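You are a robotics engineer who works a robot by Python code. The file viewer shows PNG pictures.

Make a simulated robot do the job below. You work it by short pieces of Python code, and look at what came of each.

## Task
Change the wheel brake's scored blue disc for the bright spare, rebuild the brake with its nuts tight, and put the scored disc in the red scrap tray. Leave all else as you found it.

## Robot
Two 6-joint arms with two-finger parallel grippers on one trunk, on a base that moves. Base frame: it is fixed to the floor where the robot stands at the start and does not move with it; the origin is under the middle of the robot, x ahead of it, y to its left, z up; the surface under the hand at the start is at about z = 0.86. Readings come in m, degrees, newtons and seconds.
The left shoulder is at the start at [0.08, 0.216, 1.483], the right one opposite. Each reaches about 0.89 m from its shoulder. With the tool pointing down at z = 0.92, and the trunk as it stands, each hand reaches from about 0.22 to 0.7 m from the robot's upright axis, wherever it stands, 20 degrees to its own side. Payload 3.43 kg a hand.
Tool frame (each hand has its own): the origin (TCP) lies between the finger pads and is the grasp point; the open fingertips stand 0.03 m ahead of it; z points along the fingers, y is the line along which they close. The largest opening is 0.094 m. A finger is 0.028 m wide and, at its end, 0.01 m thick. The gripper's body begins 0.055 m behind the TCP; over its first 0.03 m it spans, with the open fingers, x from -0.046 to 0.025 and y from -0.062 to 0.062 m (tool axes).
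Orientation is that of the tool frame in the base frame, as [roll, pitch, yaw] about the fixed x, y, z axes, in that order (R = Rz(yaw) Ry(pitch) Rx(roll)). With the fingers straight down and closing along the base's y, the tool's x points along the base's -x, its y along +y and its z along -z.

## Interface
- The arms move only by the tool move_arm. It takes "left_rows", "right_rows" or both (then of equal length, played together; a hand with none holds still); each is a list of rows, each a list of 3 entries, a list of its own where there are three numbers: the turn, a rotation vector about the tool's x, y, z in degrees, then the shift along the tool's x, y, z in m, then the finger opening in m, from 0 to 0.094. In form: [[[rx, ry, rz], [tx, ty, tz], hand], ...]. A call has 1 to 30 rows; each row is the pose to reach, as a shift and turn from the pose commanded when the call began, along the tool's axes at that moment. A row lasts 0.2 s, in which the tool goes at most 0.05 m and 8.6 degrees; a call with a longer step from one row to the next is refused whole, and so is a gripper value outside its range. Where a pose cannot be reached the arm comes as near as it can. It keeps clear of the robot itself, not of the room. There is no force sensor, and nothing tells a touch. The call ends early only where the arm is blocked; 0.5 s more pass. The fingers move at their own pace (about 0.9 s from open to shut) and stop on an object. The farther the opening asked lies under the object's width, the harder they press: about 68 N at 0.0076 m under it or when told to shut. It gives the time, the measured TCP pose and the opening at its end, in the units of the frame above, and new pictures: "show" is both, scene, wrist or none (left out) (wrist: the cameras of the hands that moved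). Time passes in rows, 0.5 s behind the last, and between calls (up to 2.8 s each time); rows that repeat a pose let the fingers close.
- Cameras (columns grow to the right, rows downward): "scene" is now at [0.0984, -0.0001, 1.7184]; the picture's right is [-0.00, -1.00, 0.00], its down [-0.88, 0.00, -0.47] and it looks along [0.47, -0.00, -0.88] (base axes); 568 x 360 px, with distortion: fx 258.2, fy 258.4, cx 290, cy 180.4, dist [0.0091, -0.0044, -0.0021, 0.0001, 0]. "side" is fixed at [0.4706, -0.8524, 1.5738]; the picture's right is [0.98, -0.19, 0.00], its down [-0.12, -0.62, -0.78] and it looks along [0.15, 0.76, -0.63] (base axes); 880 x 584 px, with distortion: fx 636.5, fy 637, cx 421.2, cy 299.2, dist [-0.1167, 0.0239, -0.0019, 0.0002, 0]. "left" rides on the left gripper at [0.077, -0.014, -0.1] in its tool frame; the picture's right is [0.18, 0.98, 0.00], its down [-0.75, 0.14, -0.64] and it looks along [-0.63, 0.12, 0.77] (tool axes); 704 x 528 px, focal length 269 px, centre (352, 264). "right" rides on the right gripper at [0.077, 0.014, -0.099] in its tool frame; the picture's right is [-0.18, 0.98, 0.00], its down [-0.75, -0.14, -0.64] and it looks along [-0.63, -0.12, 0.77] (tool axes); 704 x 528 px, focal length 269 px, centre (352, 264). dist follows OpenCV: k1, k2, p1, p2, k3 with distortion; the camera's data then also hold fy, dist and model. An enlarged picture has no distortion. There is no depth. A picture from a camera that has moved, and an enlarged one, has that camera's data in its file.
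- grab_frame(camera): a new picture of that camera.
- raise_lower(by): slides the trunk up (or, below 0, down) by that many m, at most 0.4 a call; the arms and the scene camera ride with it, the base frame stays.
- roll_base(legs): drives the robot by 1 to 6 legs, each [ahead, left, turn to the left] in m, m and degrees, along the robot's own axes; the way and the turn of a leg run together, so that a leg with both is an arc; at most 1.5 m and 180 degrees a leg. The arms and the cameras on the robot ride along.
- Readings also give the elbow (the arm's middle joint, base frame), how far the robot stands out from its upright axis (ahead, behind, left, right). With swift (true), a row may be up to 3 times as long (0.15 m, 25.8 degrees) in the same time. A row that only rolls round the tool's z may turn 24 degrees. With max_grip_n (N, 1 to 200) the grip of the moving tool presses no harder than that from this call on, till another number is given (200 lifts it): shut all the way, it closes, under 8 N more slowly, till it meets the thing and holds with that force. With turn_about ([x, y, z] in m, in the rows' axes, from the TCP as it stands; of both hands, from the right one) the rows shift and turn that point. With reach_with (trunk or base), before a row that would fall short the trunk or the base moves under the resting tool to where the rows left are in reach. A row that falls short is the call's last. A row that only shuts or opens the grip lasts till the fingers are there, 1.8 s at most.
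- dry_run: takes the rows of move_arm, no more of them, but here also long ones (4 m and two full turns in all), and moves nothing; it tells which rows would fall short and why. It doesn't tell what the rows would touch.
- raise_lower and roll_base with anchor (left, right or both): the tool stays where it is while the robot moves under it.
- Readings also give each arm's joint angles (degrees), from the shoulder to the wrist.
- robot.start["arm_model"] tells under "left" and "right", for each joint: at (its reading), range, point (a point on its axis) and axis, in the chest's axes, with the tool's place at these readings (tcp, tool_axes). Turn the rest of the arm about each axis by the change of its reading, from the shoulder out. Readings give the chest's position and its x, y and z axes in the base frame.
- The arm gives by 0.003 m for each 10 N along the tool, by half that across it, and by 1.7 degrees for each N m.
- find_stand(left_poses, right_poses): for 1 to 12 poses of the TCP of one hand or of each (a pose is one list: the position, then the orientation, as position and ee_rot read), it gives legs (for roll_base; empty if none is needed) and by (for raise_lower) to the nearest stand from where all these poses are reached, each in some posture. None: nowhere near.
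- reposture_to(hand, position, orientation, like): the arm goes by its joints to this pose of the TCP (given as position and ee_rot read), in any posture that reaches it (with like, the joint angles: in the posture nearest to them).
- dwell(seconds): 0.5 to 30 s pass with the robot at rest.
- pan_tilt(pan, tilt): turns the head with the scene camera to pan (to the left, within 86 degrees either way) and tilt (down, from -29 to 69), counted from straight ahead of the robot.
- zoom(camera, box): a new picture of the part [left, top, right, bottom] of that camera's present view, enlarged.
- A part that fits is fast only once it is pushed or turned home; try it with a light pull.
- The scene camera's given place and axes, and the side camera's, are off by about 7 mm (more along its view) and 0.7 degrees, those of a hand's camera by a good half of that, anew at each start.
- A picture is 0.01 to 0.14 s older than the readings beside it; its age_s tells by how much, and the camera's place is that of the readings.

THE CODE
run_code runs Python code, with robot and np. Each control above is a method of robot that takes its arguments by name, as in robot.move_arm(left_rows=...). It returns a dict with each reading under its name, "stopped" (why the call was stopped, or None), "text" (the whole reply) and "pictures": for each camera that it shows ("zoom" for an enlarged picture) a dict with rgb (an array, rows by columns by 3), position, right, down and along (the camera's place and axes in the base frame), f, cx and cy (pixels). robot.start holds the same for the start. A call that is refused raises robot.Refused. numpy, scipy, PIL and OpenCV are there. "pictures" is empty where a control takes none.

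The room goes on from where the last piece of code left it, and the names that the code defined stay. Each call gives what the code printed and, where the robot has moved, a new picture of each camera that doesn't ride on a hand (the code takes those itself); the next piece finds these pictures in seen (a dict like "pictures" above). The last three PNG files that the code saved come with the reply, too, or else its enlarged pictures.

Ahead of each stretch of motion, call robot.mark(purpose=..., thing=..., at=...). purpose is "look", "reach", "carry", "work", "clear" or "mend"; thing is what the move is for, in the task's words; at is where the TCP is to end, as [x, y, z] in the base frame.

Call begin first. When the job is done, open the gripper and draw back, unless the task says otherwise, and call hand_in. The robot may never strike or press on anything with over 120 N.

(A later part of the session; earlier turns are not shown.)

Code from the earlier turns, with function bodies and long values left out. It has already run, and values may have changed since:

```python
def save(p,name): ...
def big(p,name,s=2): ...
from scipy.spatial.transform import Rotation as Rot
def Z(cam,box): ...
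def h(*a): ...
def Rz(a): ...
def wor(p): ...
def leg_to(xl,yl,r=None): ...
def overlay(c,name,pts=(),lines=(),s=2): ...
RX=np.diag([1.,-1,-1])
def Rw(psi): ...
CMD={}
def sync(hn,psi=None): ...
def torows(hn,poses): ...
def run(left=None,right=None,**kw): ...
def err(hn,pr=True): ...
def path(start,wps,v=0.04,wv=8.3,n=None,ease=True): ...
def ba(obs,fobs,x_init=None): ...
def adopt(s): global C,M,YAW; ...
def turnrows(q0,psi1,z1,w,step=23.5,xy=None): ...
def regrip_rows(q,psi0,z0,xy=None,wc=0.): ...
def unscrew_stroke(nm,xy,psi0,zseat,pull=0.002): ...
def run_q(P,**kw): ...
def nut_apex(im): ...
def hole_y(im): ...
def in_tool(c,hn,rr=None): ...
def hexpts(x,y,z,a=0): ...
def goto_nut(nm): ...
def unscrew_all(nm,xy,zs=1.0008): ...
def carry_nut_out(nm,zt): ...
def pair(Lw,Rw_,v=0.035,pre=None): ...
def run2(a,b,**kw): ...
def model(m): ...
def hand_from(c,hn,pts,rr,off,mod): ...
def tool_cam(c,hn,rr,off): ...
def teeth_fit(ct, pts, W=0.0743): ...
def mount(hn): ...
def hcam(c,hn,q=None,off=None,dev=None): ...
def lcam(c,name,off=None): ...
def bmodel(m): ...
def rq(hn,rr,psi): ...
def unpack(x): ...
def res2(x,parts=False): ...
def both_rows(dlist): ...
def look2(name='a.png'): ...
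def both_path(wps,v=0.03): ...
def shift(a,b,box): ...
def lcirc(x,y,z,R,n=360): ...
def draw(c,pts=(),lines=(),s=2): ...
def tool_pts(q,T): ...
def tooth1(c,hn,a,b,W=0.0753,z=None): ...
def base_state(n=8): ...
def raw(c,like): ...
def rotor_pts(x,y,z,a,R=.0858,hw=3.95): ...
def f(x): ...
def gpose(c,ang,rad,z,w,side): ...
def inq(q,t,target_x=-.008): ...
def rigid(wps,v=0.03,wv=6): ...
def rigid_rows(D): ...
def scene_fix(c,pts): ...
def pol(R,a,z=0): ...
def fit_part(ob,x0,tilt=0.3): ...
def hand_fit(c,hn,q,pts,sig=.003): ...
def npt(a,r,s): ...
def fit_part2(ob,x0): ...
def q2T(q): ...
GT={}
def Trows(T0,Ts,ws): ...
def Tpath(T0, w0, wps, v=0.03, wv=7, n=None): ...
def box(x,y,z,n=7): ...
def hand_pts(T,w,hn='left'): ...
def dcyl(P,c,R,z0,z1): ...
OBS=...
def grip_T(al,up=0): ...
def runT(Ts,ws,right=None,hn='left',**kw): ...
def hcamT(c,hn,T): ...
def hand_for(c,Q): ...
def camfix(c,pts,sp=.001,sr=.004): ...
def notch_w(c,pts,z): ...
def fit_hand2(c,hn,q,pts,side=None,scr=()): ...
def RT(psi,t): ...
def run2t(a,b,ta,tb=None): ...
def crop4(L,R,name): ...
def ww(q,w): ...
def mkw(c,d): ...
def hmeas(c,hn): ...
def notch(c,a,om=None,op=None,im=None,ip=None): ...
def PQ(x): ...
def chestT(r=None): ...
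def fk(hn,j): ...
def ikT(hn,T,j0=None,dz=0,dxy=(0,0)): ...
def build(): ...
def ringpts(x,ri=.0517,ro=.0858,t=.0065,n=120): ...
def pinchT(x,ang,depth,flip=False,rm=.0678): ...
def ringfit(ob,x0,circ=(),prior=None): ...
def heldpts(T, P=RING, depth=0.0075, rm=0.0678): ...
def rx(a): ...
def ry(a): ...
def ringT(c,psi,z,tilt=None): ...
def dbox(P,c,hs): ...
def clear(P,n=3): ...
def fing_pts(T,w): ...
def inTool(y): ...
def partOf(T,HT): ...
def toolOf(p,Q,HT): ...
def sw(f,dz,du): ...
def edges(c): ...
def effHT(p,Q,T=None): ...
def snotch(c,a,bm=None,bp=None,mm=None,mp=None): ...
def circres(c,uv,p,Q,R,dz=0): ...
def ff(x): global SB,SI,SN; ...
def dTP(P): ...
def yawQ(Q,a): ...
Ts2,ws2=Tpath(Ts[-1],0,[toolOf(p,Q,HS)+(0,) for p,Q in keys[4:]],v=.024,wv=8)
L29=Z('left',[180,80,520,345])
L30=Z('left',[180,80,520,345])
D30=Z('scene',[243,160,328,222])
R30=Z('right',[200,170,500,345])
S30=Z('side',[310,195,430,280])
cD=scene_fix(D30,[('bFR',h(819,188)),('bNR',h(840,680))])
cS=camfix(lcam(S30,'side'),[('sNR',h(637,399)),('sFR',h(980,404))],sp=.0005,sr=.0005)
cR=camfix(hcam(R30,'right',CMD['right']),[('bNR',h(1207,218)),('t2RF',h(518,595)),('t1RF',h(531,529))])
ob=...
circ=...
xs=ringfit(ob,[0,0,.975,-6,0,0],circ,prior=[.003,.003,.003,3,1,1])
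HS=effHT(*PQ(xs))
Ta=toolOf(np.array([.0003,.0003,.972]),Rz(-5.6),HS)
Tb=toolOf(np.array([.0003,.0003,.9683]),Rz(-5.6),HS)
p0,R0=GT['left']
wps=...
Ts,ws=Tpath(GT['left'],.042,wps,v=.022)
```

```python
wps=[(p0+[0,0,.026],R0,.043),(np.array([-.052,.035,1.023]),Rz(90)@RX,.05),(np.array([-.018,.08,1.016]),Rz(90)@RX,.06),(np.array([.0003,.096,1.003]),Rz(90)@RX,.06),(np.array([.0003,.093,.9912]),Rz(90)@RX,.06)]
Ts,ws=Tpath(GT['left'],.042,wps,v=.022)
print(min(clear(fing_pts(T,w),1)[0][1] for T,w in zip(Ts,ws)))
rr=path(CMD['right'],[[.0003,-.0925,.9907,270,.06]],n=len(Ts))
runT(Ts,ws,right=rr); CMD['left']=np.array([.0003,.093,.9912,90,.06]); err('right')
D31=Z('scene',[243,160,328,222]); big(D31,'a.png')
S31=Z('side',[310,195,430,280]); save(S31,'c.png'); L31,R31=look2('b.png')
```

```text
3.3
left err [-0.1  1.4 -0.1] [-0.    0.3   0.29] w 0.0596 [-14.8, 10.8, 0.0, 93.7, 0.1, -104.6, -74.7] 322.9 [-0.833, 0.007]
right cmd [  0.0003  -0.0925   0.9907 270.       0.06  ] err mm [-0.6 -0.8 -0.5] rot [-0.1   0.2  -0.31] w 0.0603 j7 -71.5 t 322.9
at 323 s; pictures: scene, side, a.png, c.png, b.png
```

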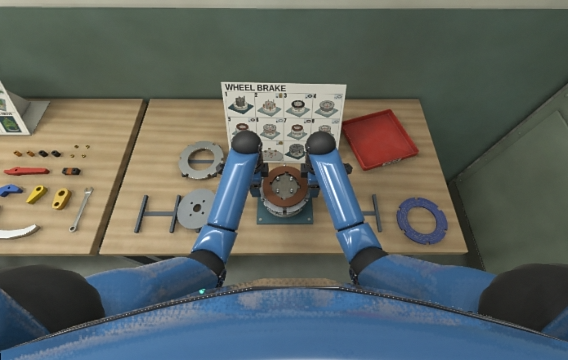

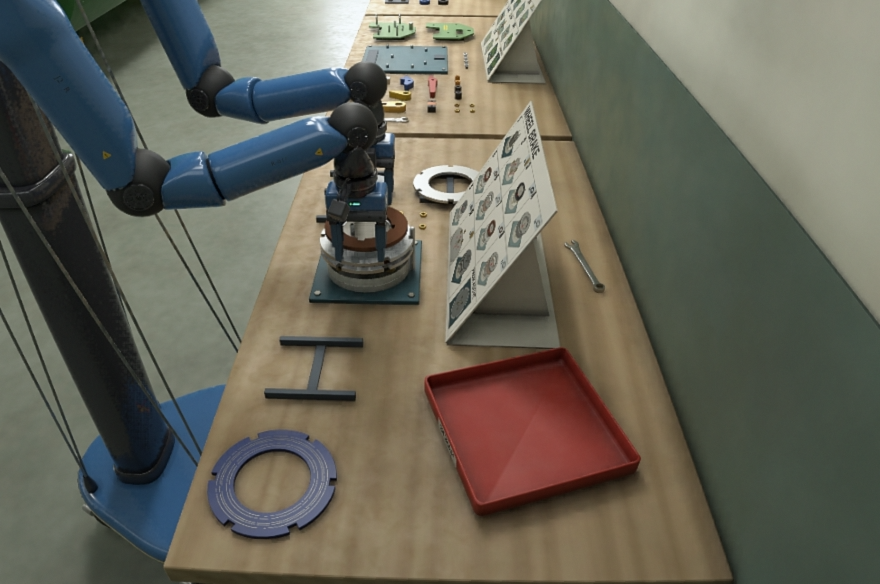

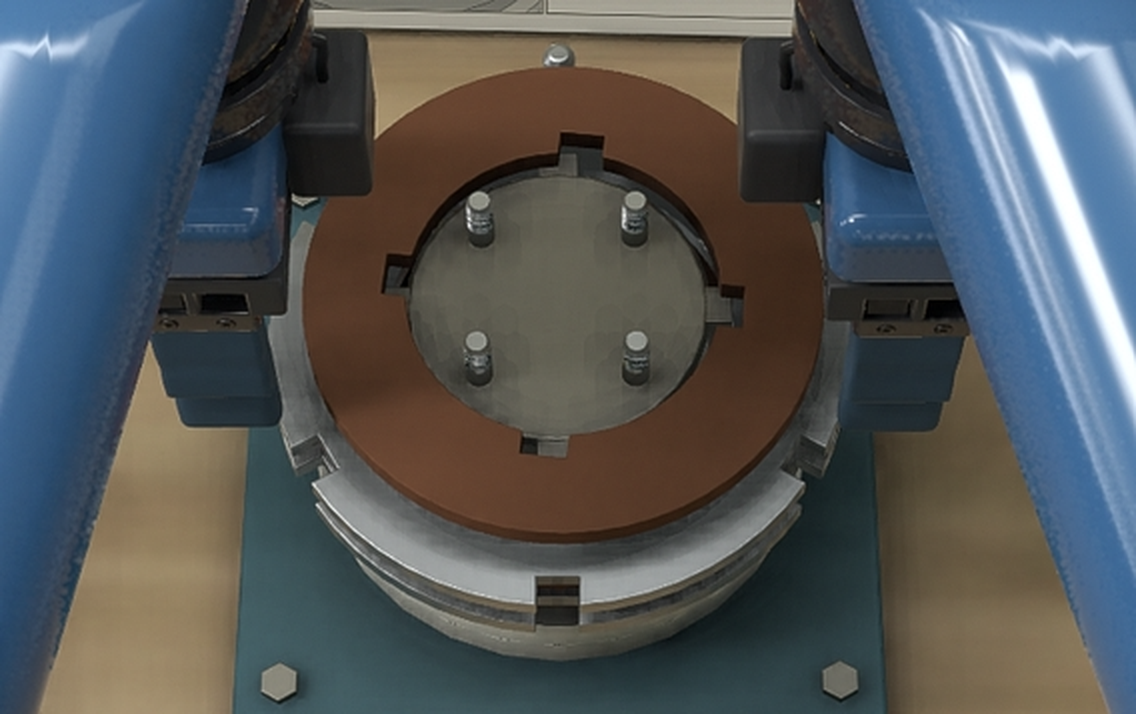

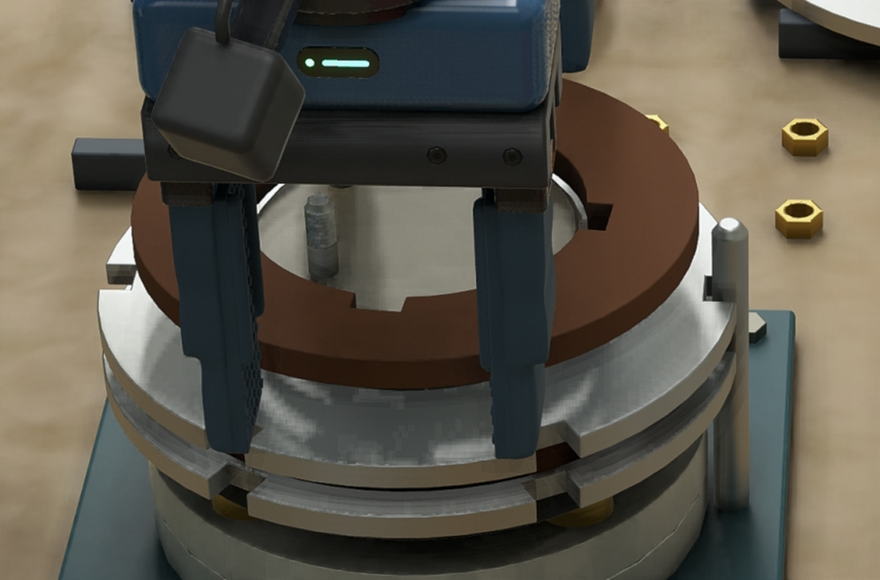

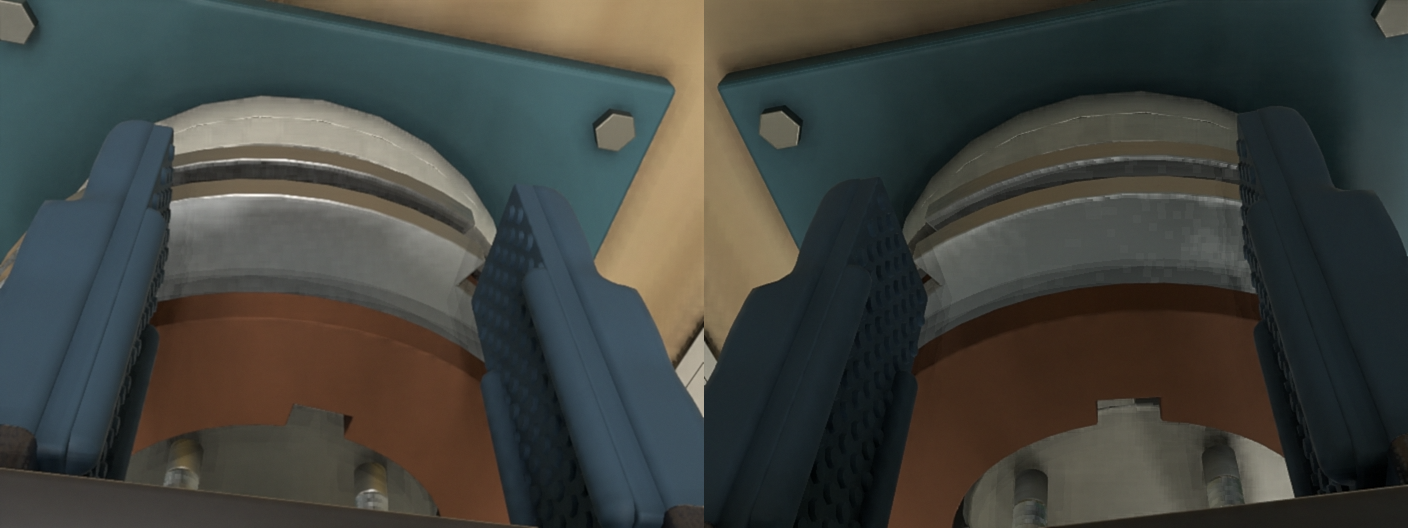

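```python
cD=scene_fix(D31,[('sFL',h(479,201)),('sFR',h(635,201)),('sNL',h(477,341)),('sNR',h(636,341)),('bNL',h(279,681)),('bNR',h(840,679)),('pin',h(558,52))])
ob=snotch(cD,0,(605,136),(560,132),(604,157),(558,151))+snotch(cD,90,(387,253),(383,292),(410,255),(407,295))+snotch(cD,180,(519,453),(567,458),(521,432),(569,435))+snotch(cD,270,(742,327),(744,286),(718,324),(720,284))
xs=ringfit(ob,[0,0,.9696,-5.6,0,0],prior=[.003,.003,.0002,3,.1,.1])
cx,cy=xs[0],xs[1]
A=[np.array([cx,cy+r,.9911,90,.06]) for r in(.087,.083,.080,.0785)]; B=[np.array([cx,cy-r,.9908,270,.06]) for r in(.087,.083,.080,.0785)]
robot.mark(purpose='mend',thing='fallen stator: turn its notches over the ribs',at=wor([0,.0785,.9937]).ravel().tolist())
run2t(A,B,[-.3,-.8,-1.3,-1.5])
dx,dy,dpsi=.0003-cx,.0003-cy,-0.05-xs[3]
a,b=rigid_rows([[0,0,.0015,0],[dx*.2,dy*.2,.003,dpsi*.2],[dx*.6,dy*.6,.0035,dpsi*.6],[dx*.9,dy*.9,.0035,dpsi*.9],[dx,dy,.0035,dpsi]])
run2t(a,b,-1.5)
D32=Z('scene',[243,160,328,222]); big(D32,'a.png')
S32=Z('side',[310,195,430,280]); save(S32,'c.png'); L32,R32=look2('b.png')
```

```text
scene shift [-0.3 -0.1 -0.1] [-0.1 -0.5 -0.1 -0.8 -0.9  0.3  0.2 -0.1 -0.  -0.2  0.1  0.3  0.9  1.1 -0.2 -0.1 -0. ]
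mm [  0.2  -1.5 969.6] deg [-6.19 -0.   -0.01] res [-0.2 -0.3  0.6 -0.2 -1.  -0.3  0.2  0.7  0.   0.1 -1.1  0.4  0.7  0.2 -0.8  0.1  0.4  0.  -0.6 -0.3  0.9 -1.1 -0.2 -0.4 -0.1 -0.1  0.8  0.4 -0.5  0.3  0.4
  0.3  0.1 -0.5  0.  -0.2 -0.  -0.1]
left cmd [ 0.0002  0.077   0.9911 90.      0.06  ] err mm [ 0.4  5.1 -2.5] rot [-0.7  -0.    0.29] w 0.0601 j7 -73.1 t 324.0
right cmd [  0.0002  -0.08     0.9908 270.       0.06  ] err mm [-0.9 -4.5 -0.7] rot [ 0.8   0.2  -0.51] w 0.0603 j7 -70.2 t 324.0
left cmd [-0.0081  0.0784  0.9946 96.136   0.06  ] err mm [-0.3  3.1 -4.5] rot [-0.64  0.33  0.55] w 0.0597 j7 -66.6 t 325.4
right cmd [  0.0087  -0.0778   0.9943 276.136    0.06  ] err mm [-0.1 -5.9 -2.1] rot [ 0.84  0.59 -0.44] w 0.0606 j7 -76.7 t 325.4
at 325 s; pictures: scene, side, a.png, c.png, b.png
```

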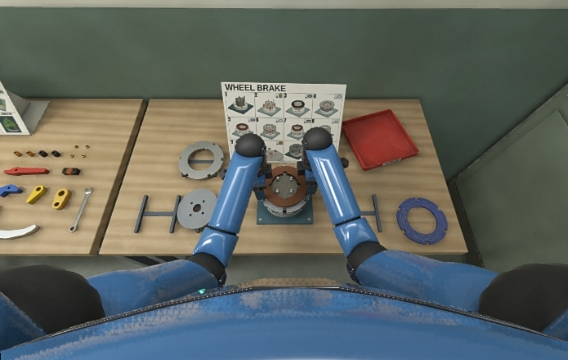

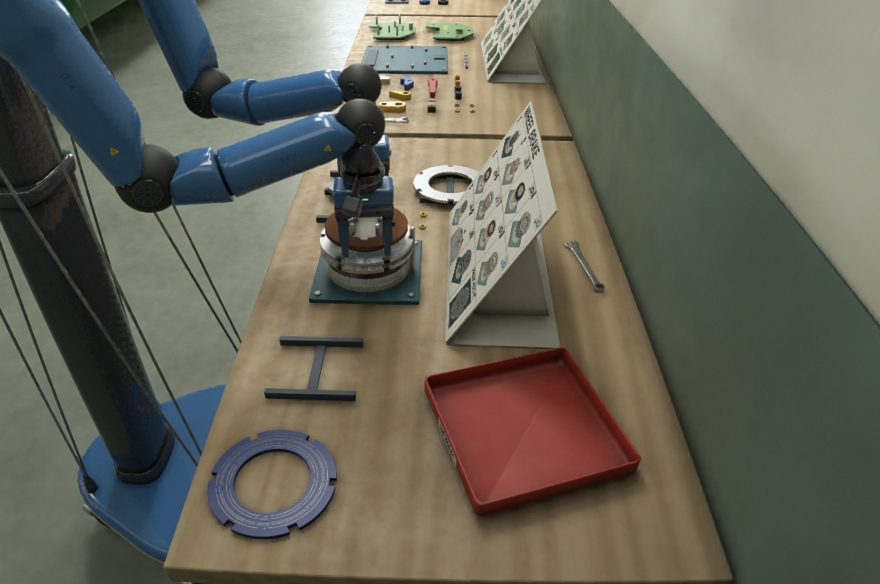

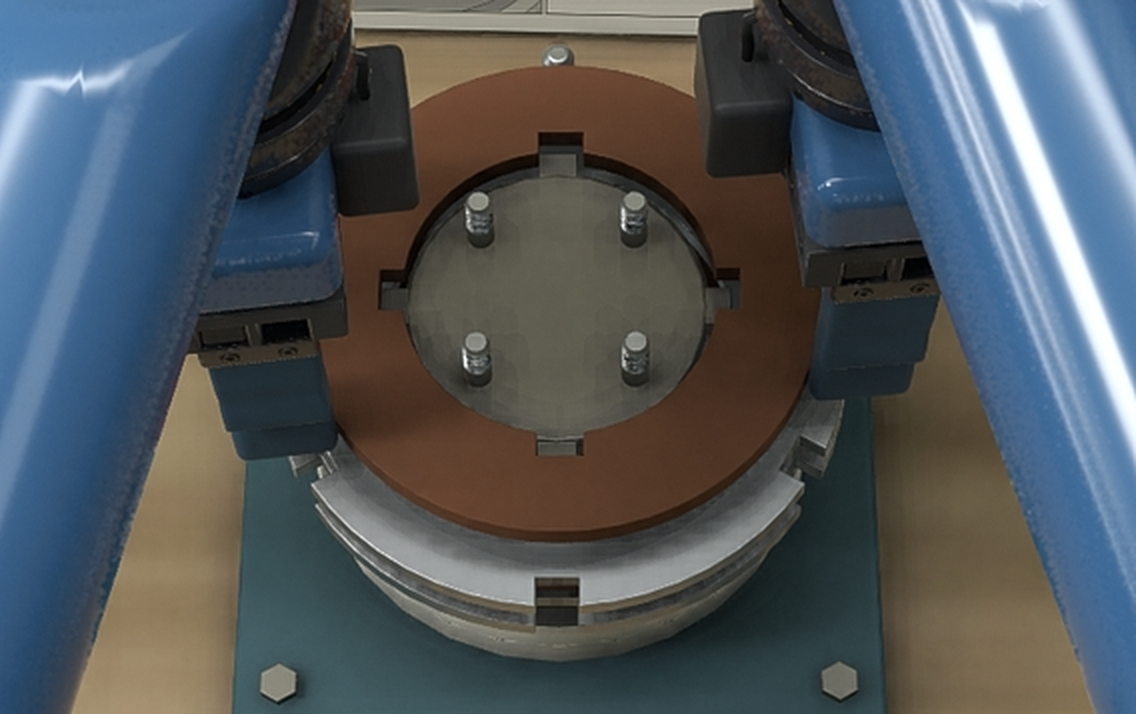

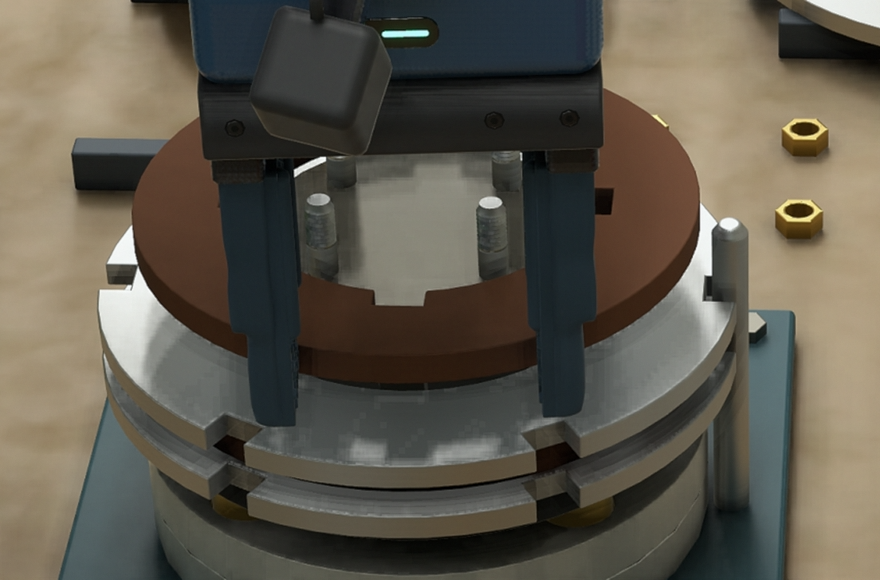

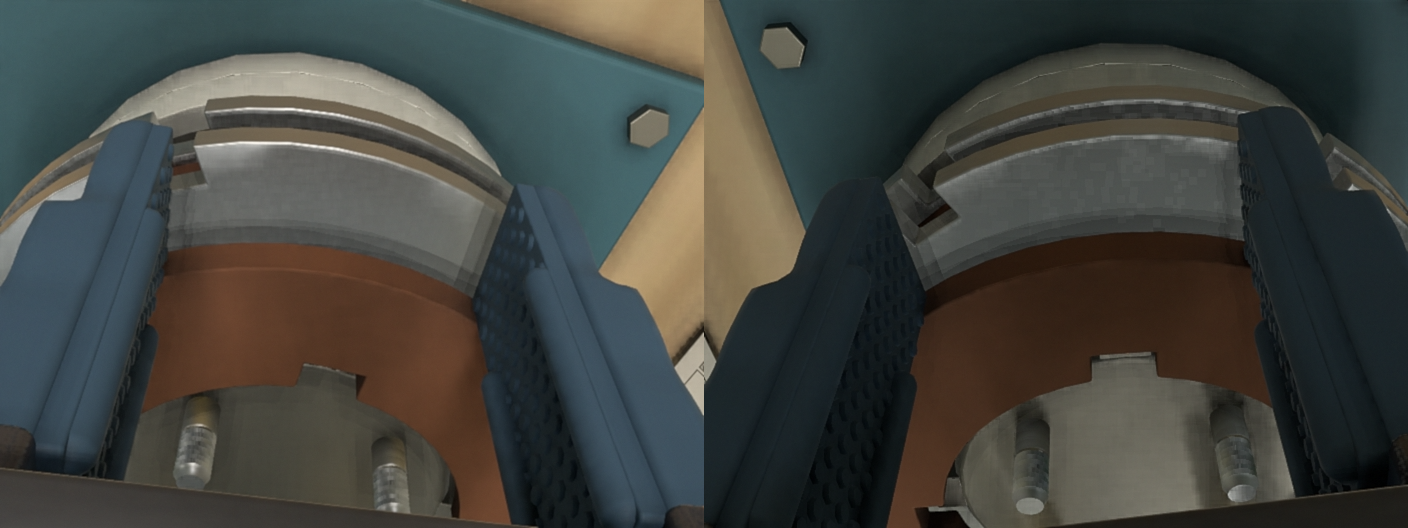

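```python
cD=scene_fix(D32,[('sFL',h(478,202)),('sFR',h(634,202)),('sNL',h(476,342)),('sNR',h(635,342)),('bNL',h(278,682)),('bNR',h(839,680)),('pin',h(557,53))])
cS=camfix(lcam(S32,'side'),[('sNR',h(637,399)),('sFR',h(980,404))],sp=.0005,sr=.0005)
ob=snotch(cD,0,(583,132),(538,132),(583,152),(538,152))+snotch(cD,90,(379,270),(378,309),(405,269),(404,309))+snotch(cD,180,(536,455),(584,456),(536,432),(584,433))+snotch(cD,270,(740,307),(739,268),(717,308),(716,268))
ob+=snotch(cS,270,(746,608),(846,612),(748,580),(852,582))+snotch(cS,0,(1224,428),(1230,376))
xs=ringfit(ob,[0,0,.9700,0,0,0],prior=[.003,.003,.002,3,.5,.5])
```

```text
scene shift [-0.3 -0.3  0.2] [-0.1 -0.5 -0.1 -0.8 -1.   0.4  0.2 -0.   0.  -0.2  0.2  0.2  0.9  0.9 -0.2 -0.2  0.1]
cam shift [ 0. -0. -0.] [-0.  0. -0.] [-0.3 -0.5  0.3  0.5]
mm [  1.   -0.8 969.6] deg [-0.   -0.17 -0.13] res [-0.3 -0.5  0.4 -0.4 -0.3  0.   0.3  0.1  0.3 -0.4  0.1  0.2 -0.3  0.1 -0.4  0.1  0.1  0.  -0.8 -0.6  0.2 -0.2 -0.8 -0.8  0.7  0.4  0.6 -0.1 -0.2 -0.  -0.2
 -0.1 -0.   1.   0.1 -0.1  1.7 -0.1 -0.3 -0.3 -1.   0.  -1.3  0.3  0.3 -0.3 -0.2 -0.  -0.3 -0.3]
at 325 s; pictures: none, as the robot has not moved
```

```python
robot.mark(purpose='mend',thing='fallen stator: down the hub',at=wor([-.008,.079,.974]).ravel().tolist())
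a,b=rigid_rows([[-.0004,.0006,0.0005,0],[-.0007,.0011,0.0003,-.05],[-.0007,.0011,-.001,-.05],[-.0007,.0011,-.0028,-.05],[-.0007,.0011,-.0045,-.05]])
run2t(a,b,-1.5)
S33=Z('side',[310,195,430,280]); L33,R33=look2('b.png')
s=[shift(S32,S33,[360,280,440,390]),shift(S32,S33,[640,150,710,290]),shift(S32,S33,[125,150,190,300])]; print(s)
if min(x[1] for x in s)>8:
    a,b=rigid([[0,0,-0.0155,0]],v=0.005); run2t(a,b,-1.5)
D34=Z('scene',[243,160,328,222]); big(D34,'a.png')
S34=Z('side',[310,195,430,280]); save(S34,'c.png'); L34,R34=look2('b.png')
```

```text
left cmd [-0.0087  0.0795  0.9901 96.086   0.06  ] err mm [ 0.3  4.1 -2.7] rot [-0.74  0.32  0.4 ] w 0.0597 j7 -67.0 t 326.6
right cmd [  0.0079  -0.0767   0.9898 276.086    0.06  ] err mm [-0.9 -5.  -0.8] rot [ 0.87  0.39 -0.59] w 0.0604 j7 -76.3 t 326.6
[array([-3.97,  6.99,  0.97]), array([-3.97,  7.93,  0.95]), array([-3.3 ,  4.76,  0.91])]
at 327 s; pictures: scene, side, a.png, c.png, b.png
```

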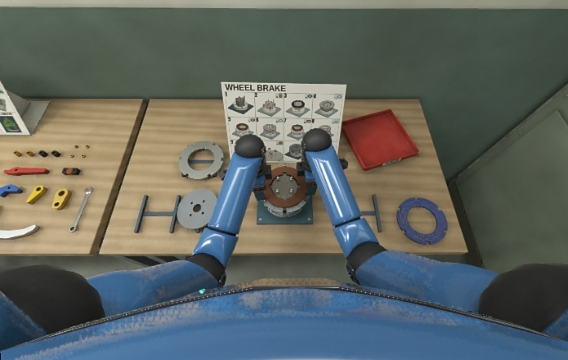

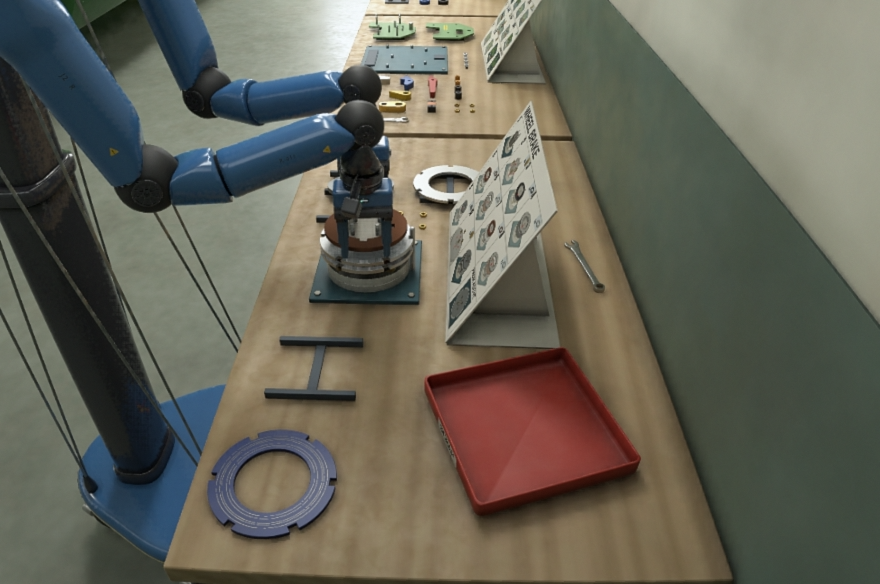

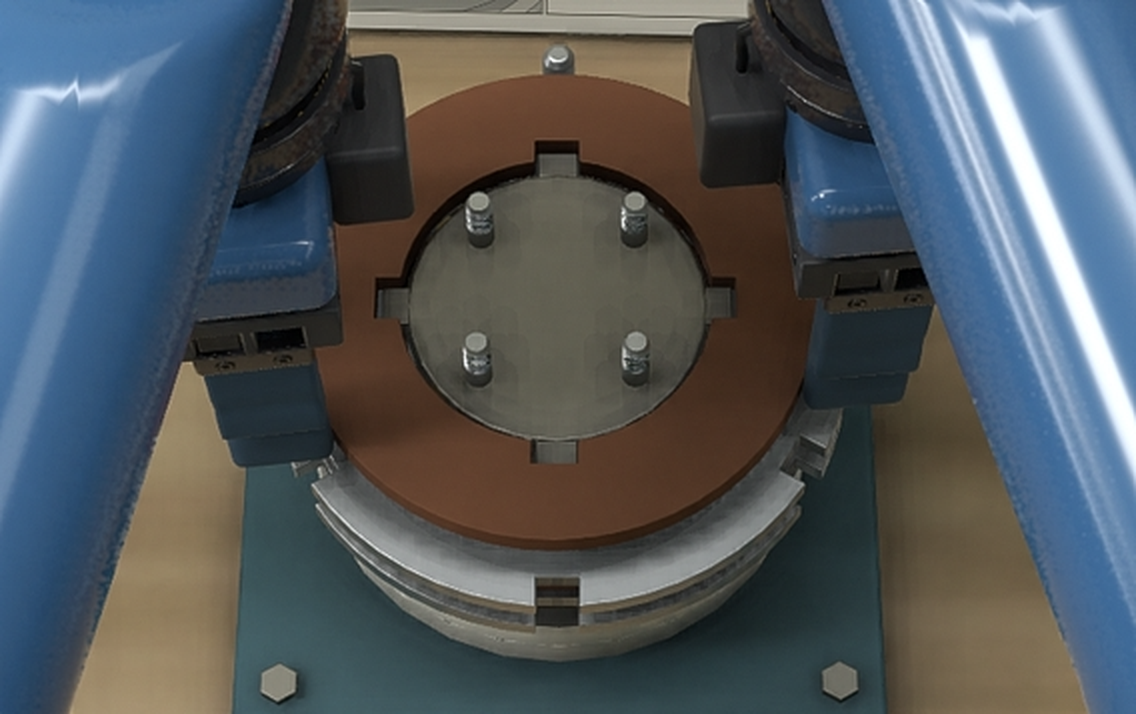

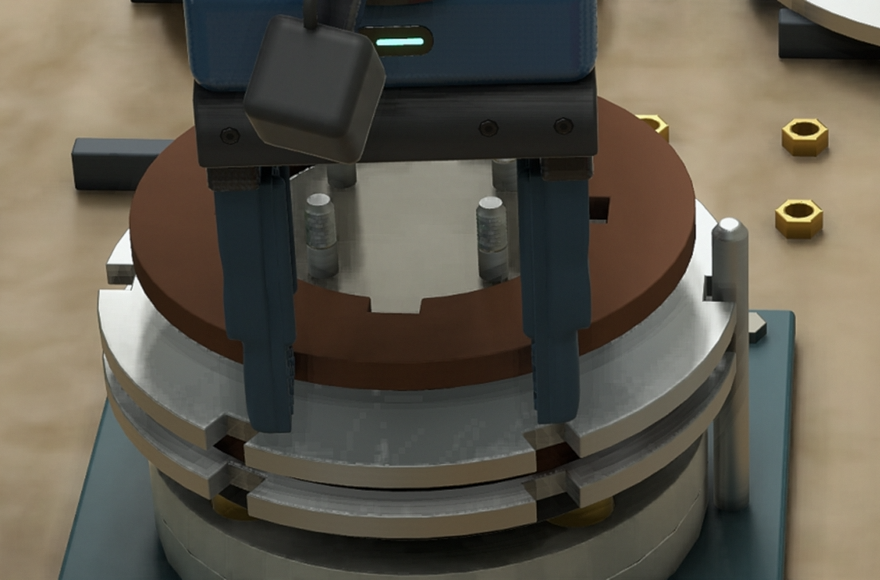

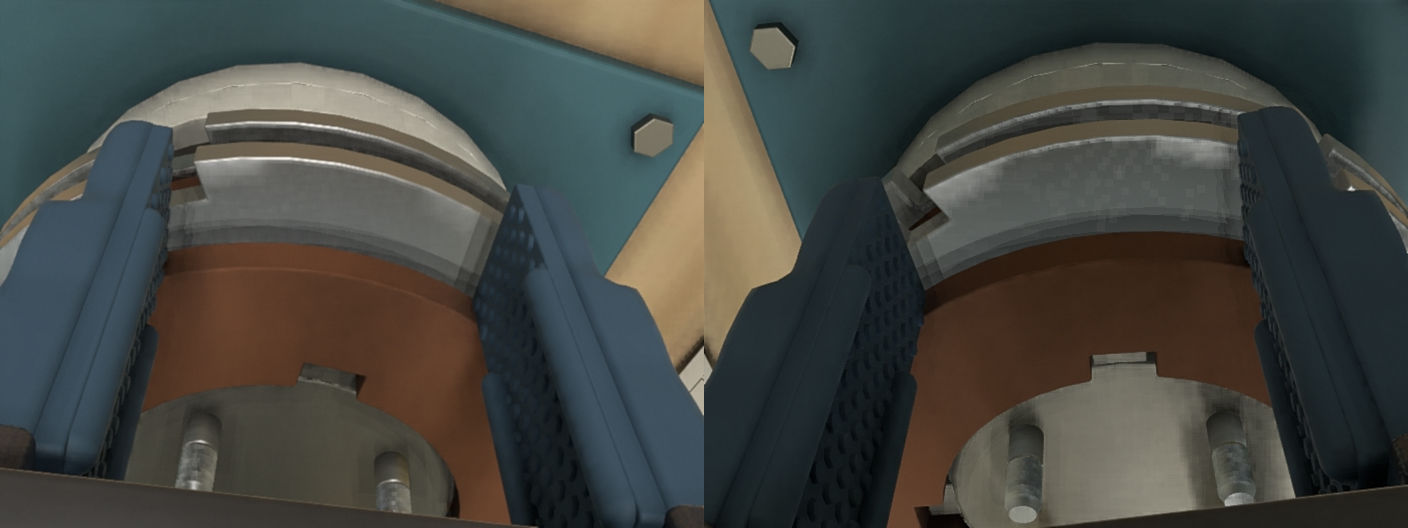

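```python
a,b=rigid([[0.0001,0,-0.0162,0]],v=0.004); run2t(a,b,-1.5)
D35=Z('scene',[243,160,328,222]); big(D35,'a.png')
S35=Z('side',[310,195,430,280]); save(S35,'c.png'); L35,R35=look2('b.png')
```

```text
left cmd [-0.0086  0.0795  0.9739 96.086   0.06  ] err mm [-1.1  3.3 -0.9] rot [-0.92  0.1   0.5 ] w 0.06 j7 -66.9 t 328.1
right cmd [  0.008   -0.0767   0.9736 276.086    0.06  ] err mm [-0.  -4.8 -0.7] rot [ 0.87  0.29 -0.29] w 0.0604 j7 -76.5 t 328.1
at 328 s; pictures: scene, side, a.png, c.png, b.png
```

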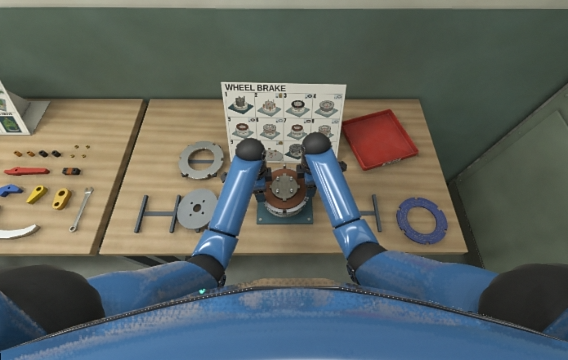

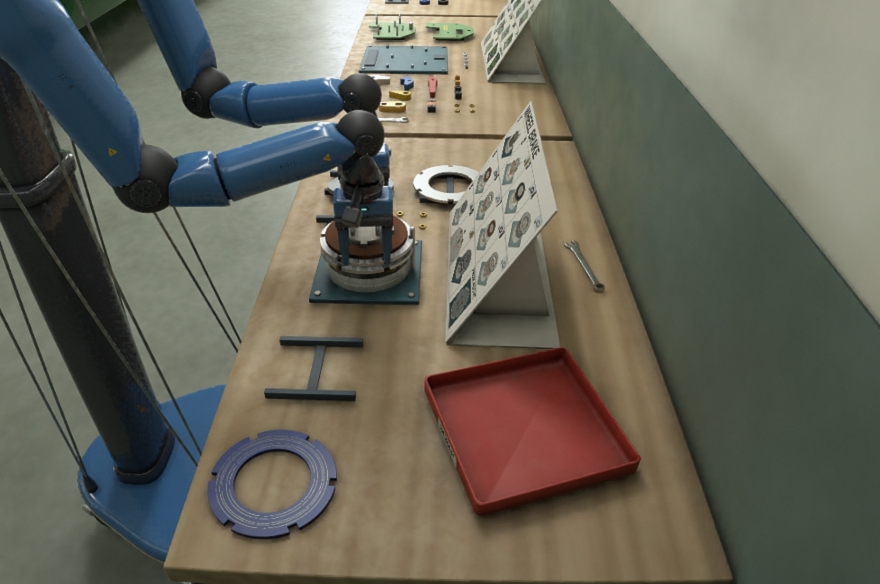

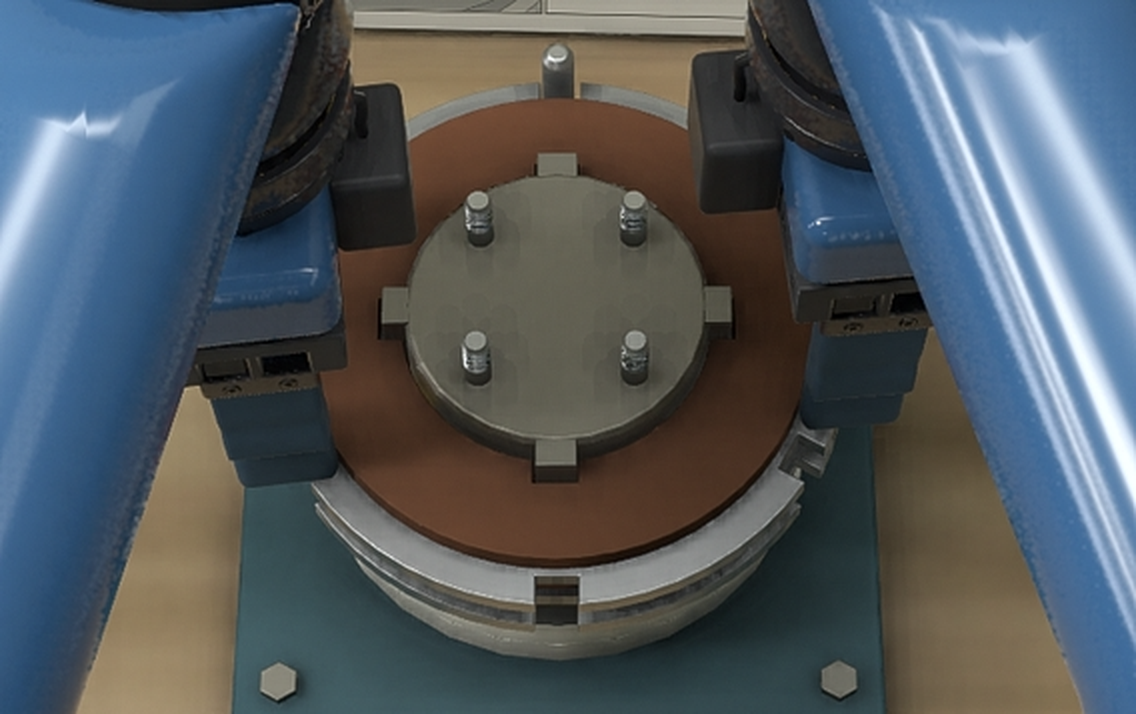

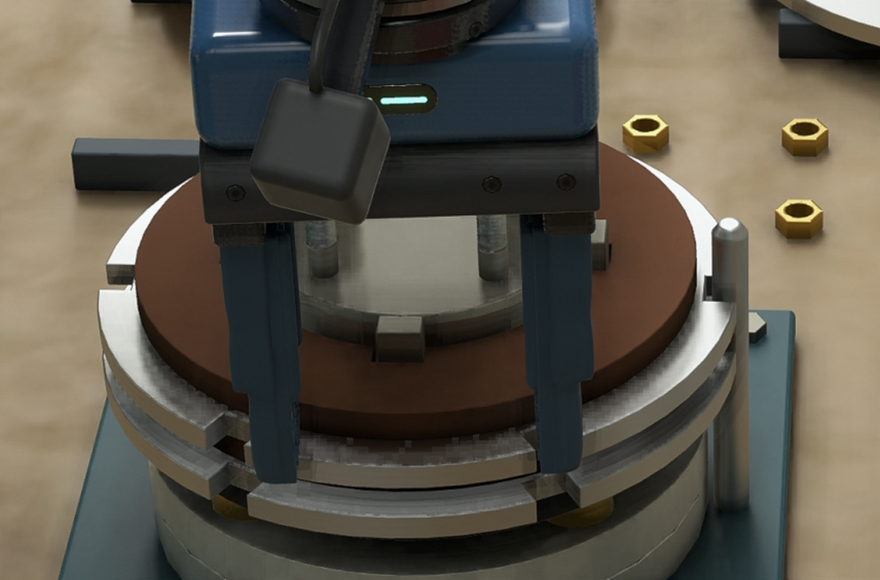

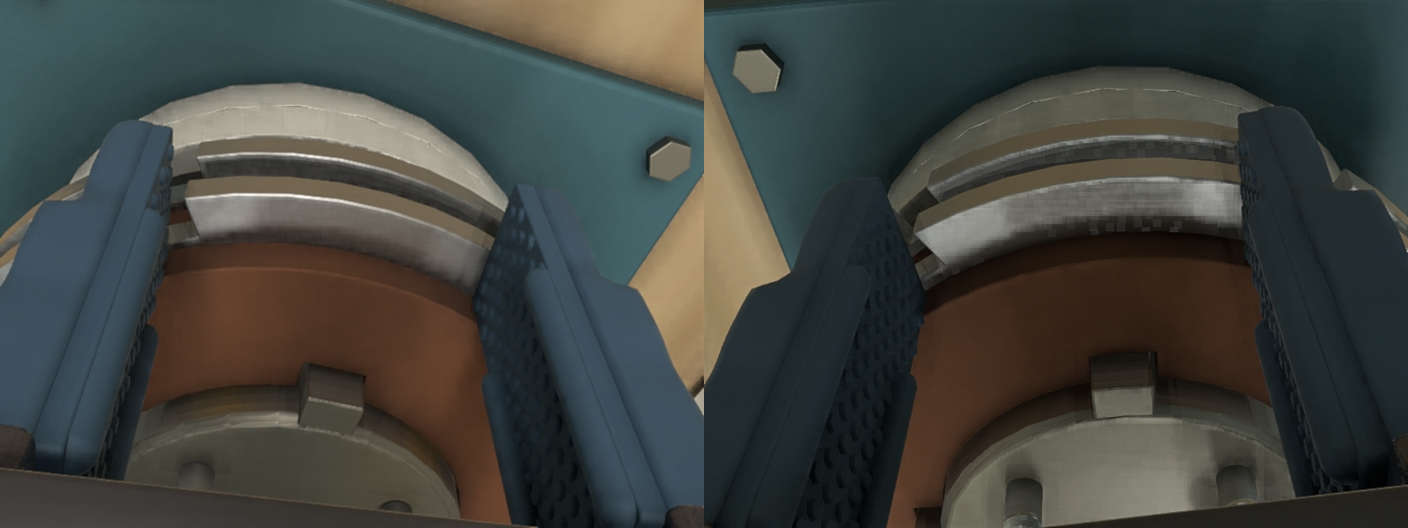

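```python
D36=Z('scene',[168,132,238,188]); big(D36,'a.png')
x3r=np.array([.159+.0,.3277+.0023,.882,89,0,0])
for a in(30,90):
    for fl in(False,True):
        T=pinchT(x3r,a,.0045,fl); print(a,fl,T[0].round(4),round(np.degrees(np.arctan2(T[1][1,0],T[1][0,0]))%360),ikT('left',T))
for p in[(-.12,-.42,.98),(-.155,-.485,.95),(-.155,-.485,.891),(.192,-.38,.895)]:
    for dz in(0,-.05,-.1): print(p,dz,ikT('right',(np.array(p),Rz(270)@RX),dz=dz))
```

```text
30 False [0.1261 0.3893 0.9075] 209 None
30 True [0.1261 0.3893 0.9075] 29 None
90 False [0.0912 0.3312 0.9075] 269 [ 14.6  28.6   0.   52.1   0.  -80.7  74.6]
90 True [0.0912 0.3312 0.9075] 89 [  14.6   28.6    0.    52.     0.   -80.7 -105.4]
(-0.12, -0.42, 0.98) 0 [  33.6   -1.2    0.   106.4   -0.  -105.2 -123.8]
(-0.12, -0.42, 0.98) -0.05 [  33.6    0.6    0.   113.6   -0.  -114.2 -123.8]
(-0.12, -0.42, 0.98) -0.1 [  33.6    3.6    0.   119.7   -0.  -123.3 -123.8]
(-0.155, -0.485, 0.95) 0 [  45.4    0.6    0.    99.    -0.   -99.6 -135.6]
(-0.155, -0.485, 0.95) -0.05 [  45.4    1.6    0.   106.8   -0.  -108.5 -135.6]
(-0.155, -0.485, 0.95) -0.1 [  45.4    3.8    0.   113.6   -0.  -117.4 -135.6]
(-0.155, -0.485, 0.891) 0 [  45.4    1.     0.    87.9   -0.   -88.9 -135.6]
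(-0.155, -0.485, 0.891) -0.05 [  45.4    0.6    0.    97.4   -0.   -98.  -135.6]
(-0.155, -0.485, 0.891) -0.1 [  45.4    1.3    0.   105.5   -0.  -106.9 -135.6]
(0.192, -0.38, 0.895) 0 None
(0.192, -0.38, 0.895) -0.05 None
(0.192, -0.38, 0.895) -0.1 None
at 328 s; pictures: a.png
```

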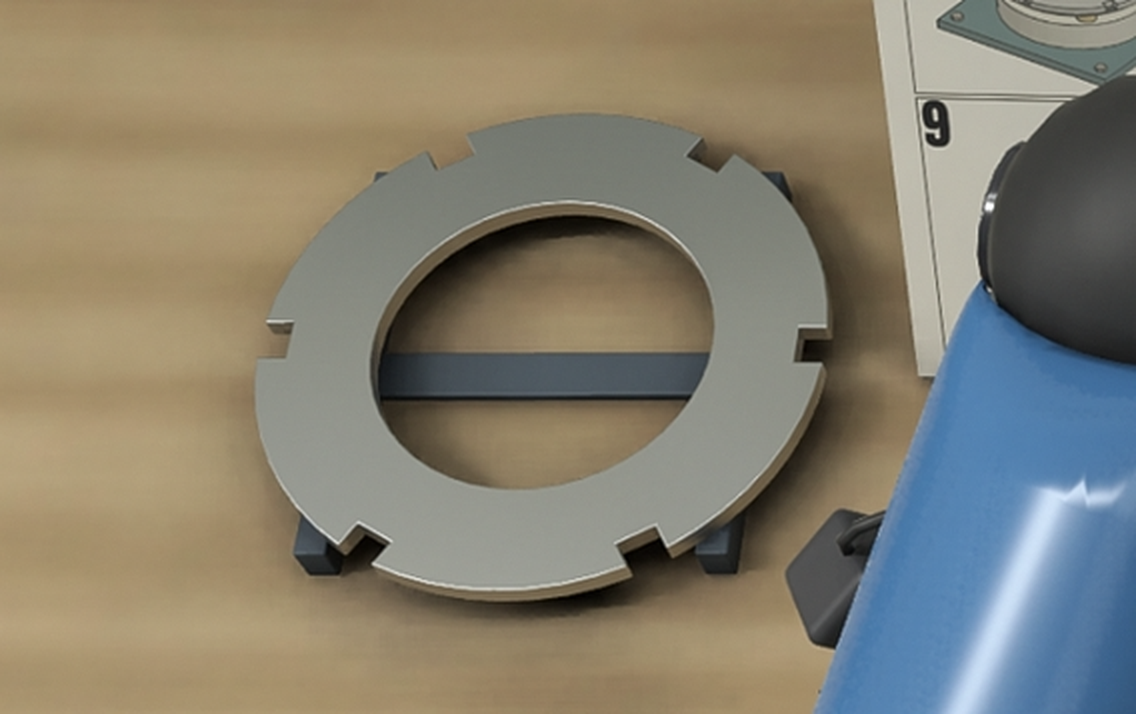

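```python
cD=lcam(D36,'scene'); cD['position']=cD['position']+np.array([-.0003,-.0002,0])
ob=notch(cD,0,(267,321),(258,360),(293,322),(286,359))+notch(cD,60,(339,545),(374,565),(357,522),(390,540))+notch(cD,120,(630,567),(670,548),(617,544),(657,525))+notch(cD,180,(824,362),(827,326),(795,362),(799,326))+notch(cD,240,(735,154),(702,135),(720,172),(688,155))+notch(cD,300,(468,135),(429,152),(473,155),(437,169))
x3r=ringfit(ob,[.159,.33,.882,89,0,0],prior=[.01,.01,.0003,5,.1,.1])
T3=pinchT(x3r,90,.0045,True); print(T3[0])
ul=pol(1,96.086); cl=CMD['left'].copy(); cr=CMD['right'].copy()
A=[cl+np.r_[ul*.0055,0,0],cl+np.r_[ul*.012,0,0]+[0,0,.001,0,0]]; B=[cr-np.r_[ul*.0055,0,0],cr-np.r_[ul*.012,0,0]+[0,0,.001,0,0]]
psi3=np.degrees(np.arctan2(T3[1][1,0],T3[1][0,0]))
a,b=pair([[-.005,.125,.978,95,.058],[.06,.28,.965,91,.05],np.r_[T3[0][:2],.942,psi3,.05],np.r_[T3[0][:2],.925,psi3,.05]],[[.005,-.125,.98,275,.06],[-.08,-.34,.99,270,.052],[-.10,-.38,.99,270,.052]],v=.04,pre=(A[-1],B[-1]))
robot.mark(purpose='mend',thing='parked upper rotor: take it by its rim',at=wor(T3[0]).ravel().tolist())
run2t(A+a,B+b,np.r_[-1.2,-.6,np.zeros(len(a))])
GT['left']=q2T(CMD['left'])
L37=Z('left',[200,100,500,330]); big(L37,'b.png')
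D37=Z('scene',[243,160,328,222]); save(D37,'a.png'); S37=Z('side',[310,195,430,280]); save(S37,'c.png')
```

```text
mm [160.  327.7 882.2] deg [89.35  0.04 -0.03] res [ 0.6  1.   0.9 -1.2  1.3  0.6  0.7 -0.5  1.1 -0.5  0.1 -1.1  1.6  0.3  1.5  0.7 -1.3 -1.1 -1.3 -0.8 -0.  -0.4 -0.  -0.  -1.4  0.1 -0.3  0.7 -0.7 -0.  -0.
  0.6 -0.6 -0.1  0.1  1.2 -1.4  0.3 -1.2  0.5 -0.8  0.2 -0.3 -0.3  1.3 -0.3  0.3  0.7  0.1 -0.2  0.6  0.1  0.4 -0.3]
[0.0922 0.3284 0.9076]
left cmd [ 0.0922  0.3284  0.925  89.3495  0.05  ] err mm [ 0.2  1.4 -2.1] rot [-0.1  -0.2  -0.06] w 0.051 j7 -104.8 t 331.4
right cmd [ -0.1    -0.38    0.99  270.      0.052] err mm [ 0.   0.2 -2.2] rot [-0.2   0.   -0.11] w 0.0527 j7 -116.1 t 331.4
at 331 s; pictures: scene, side, b.png, a.png, c.png
```

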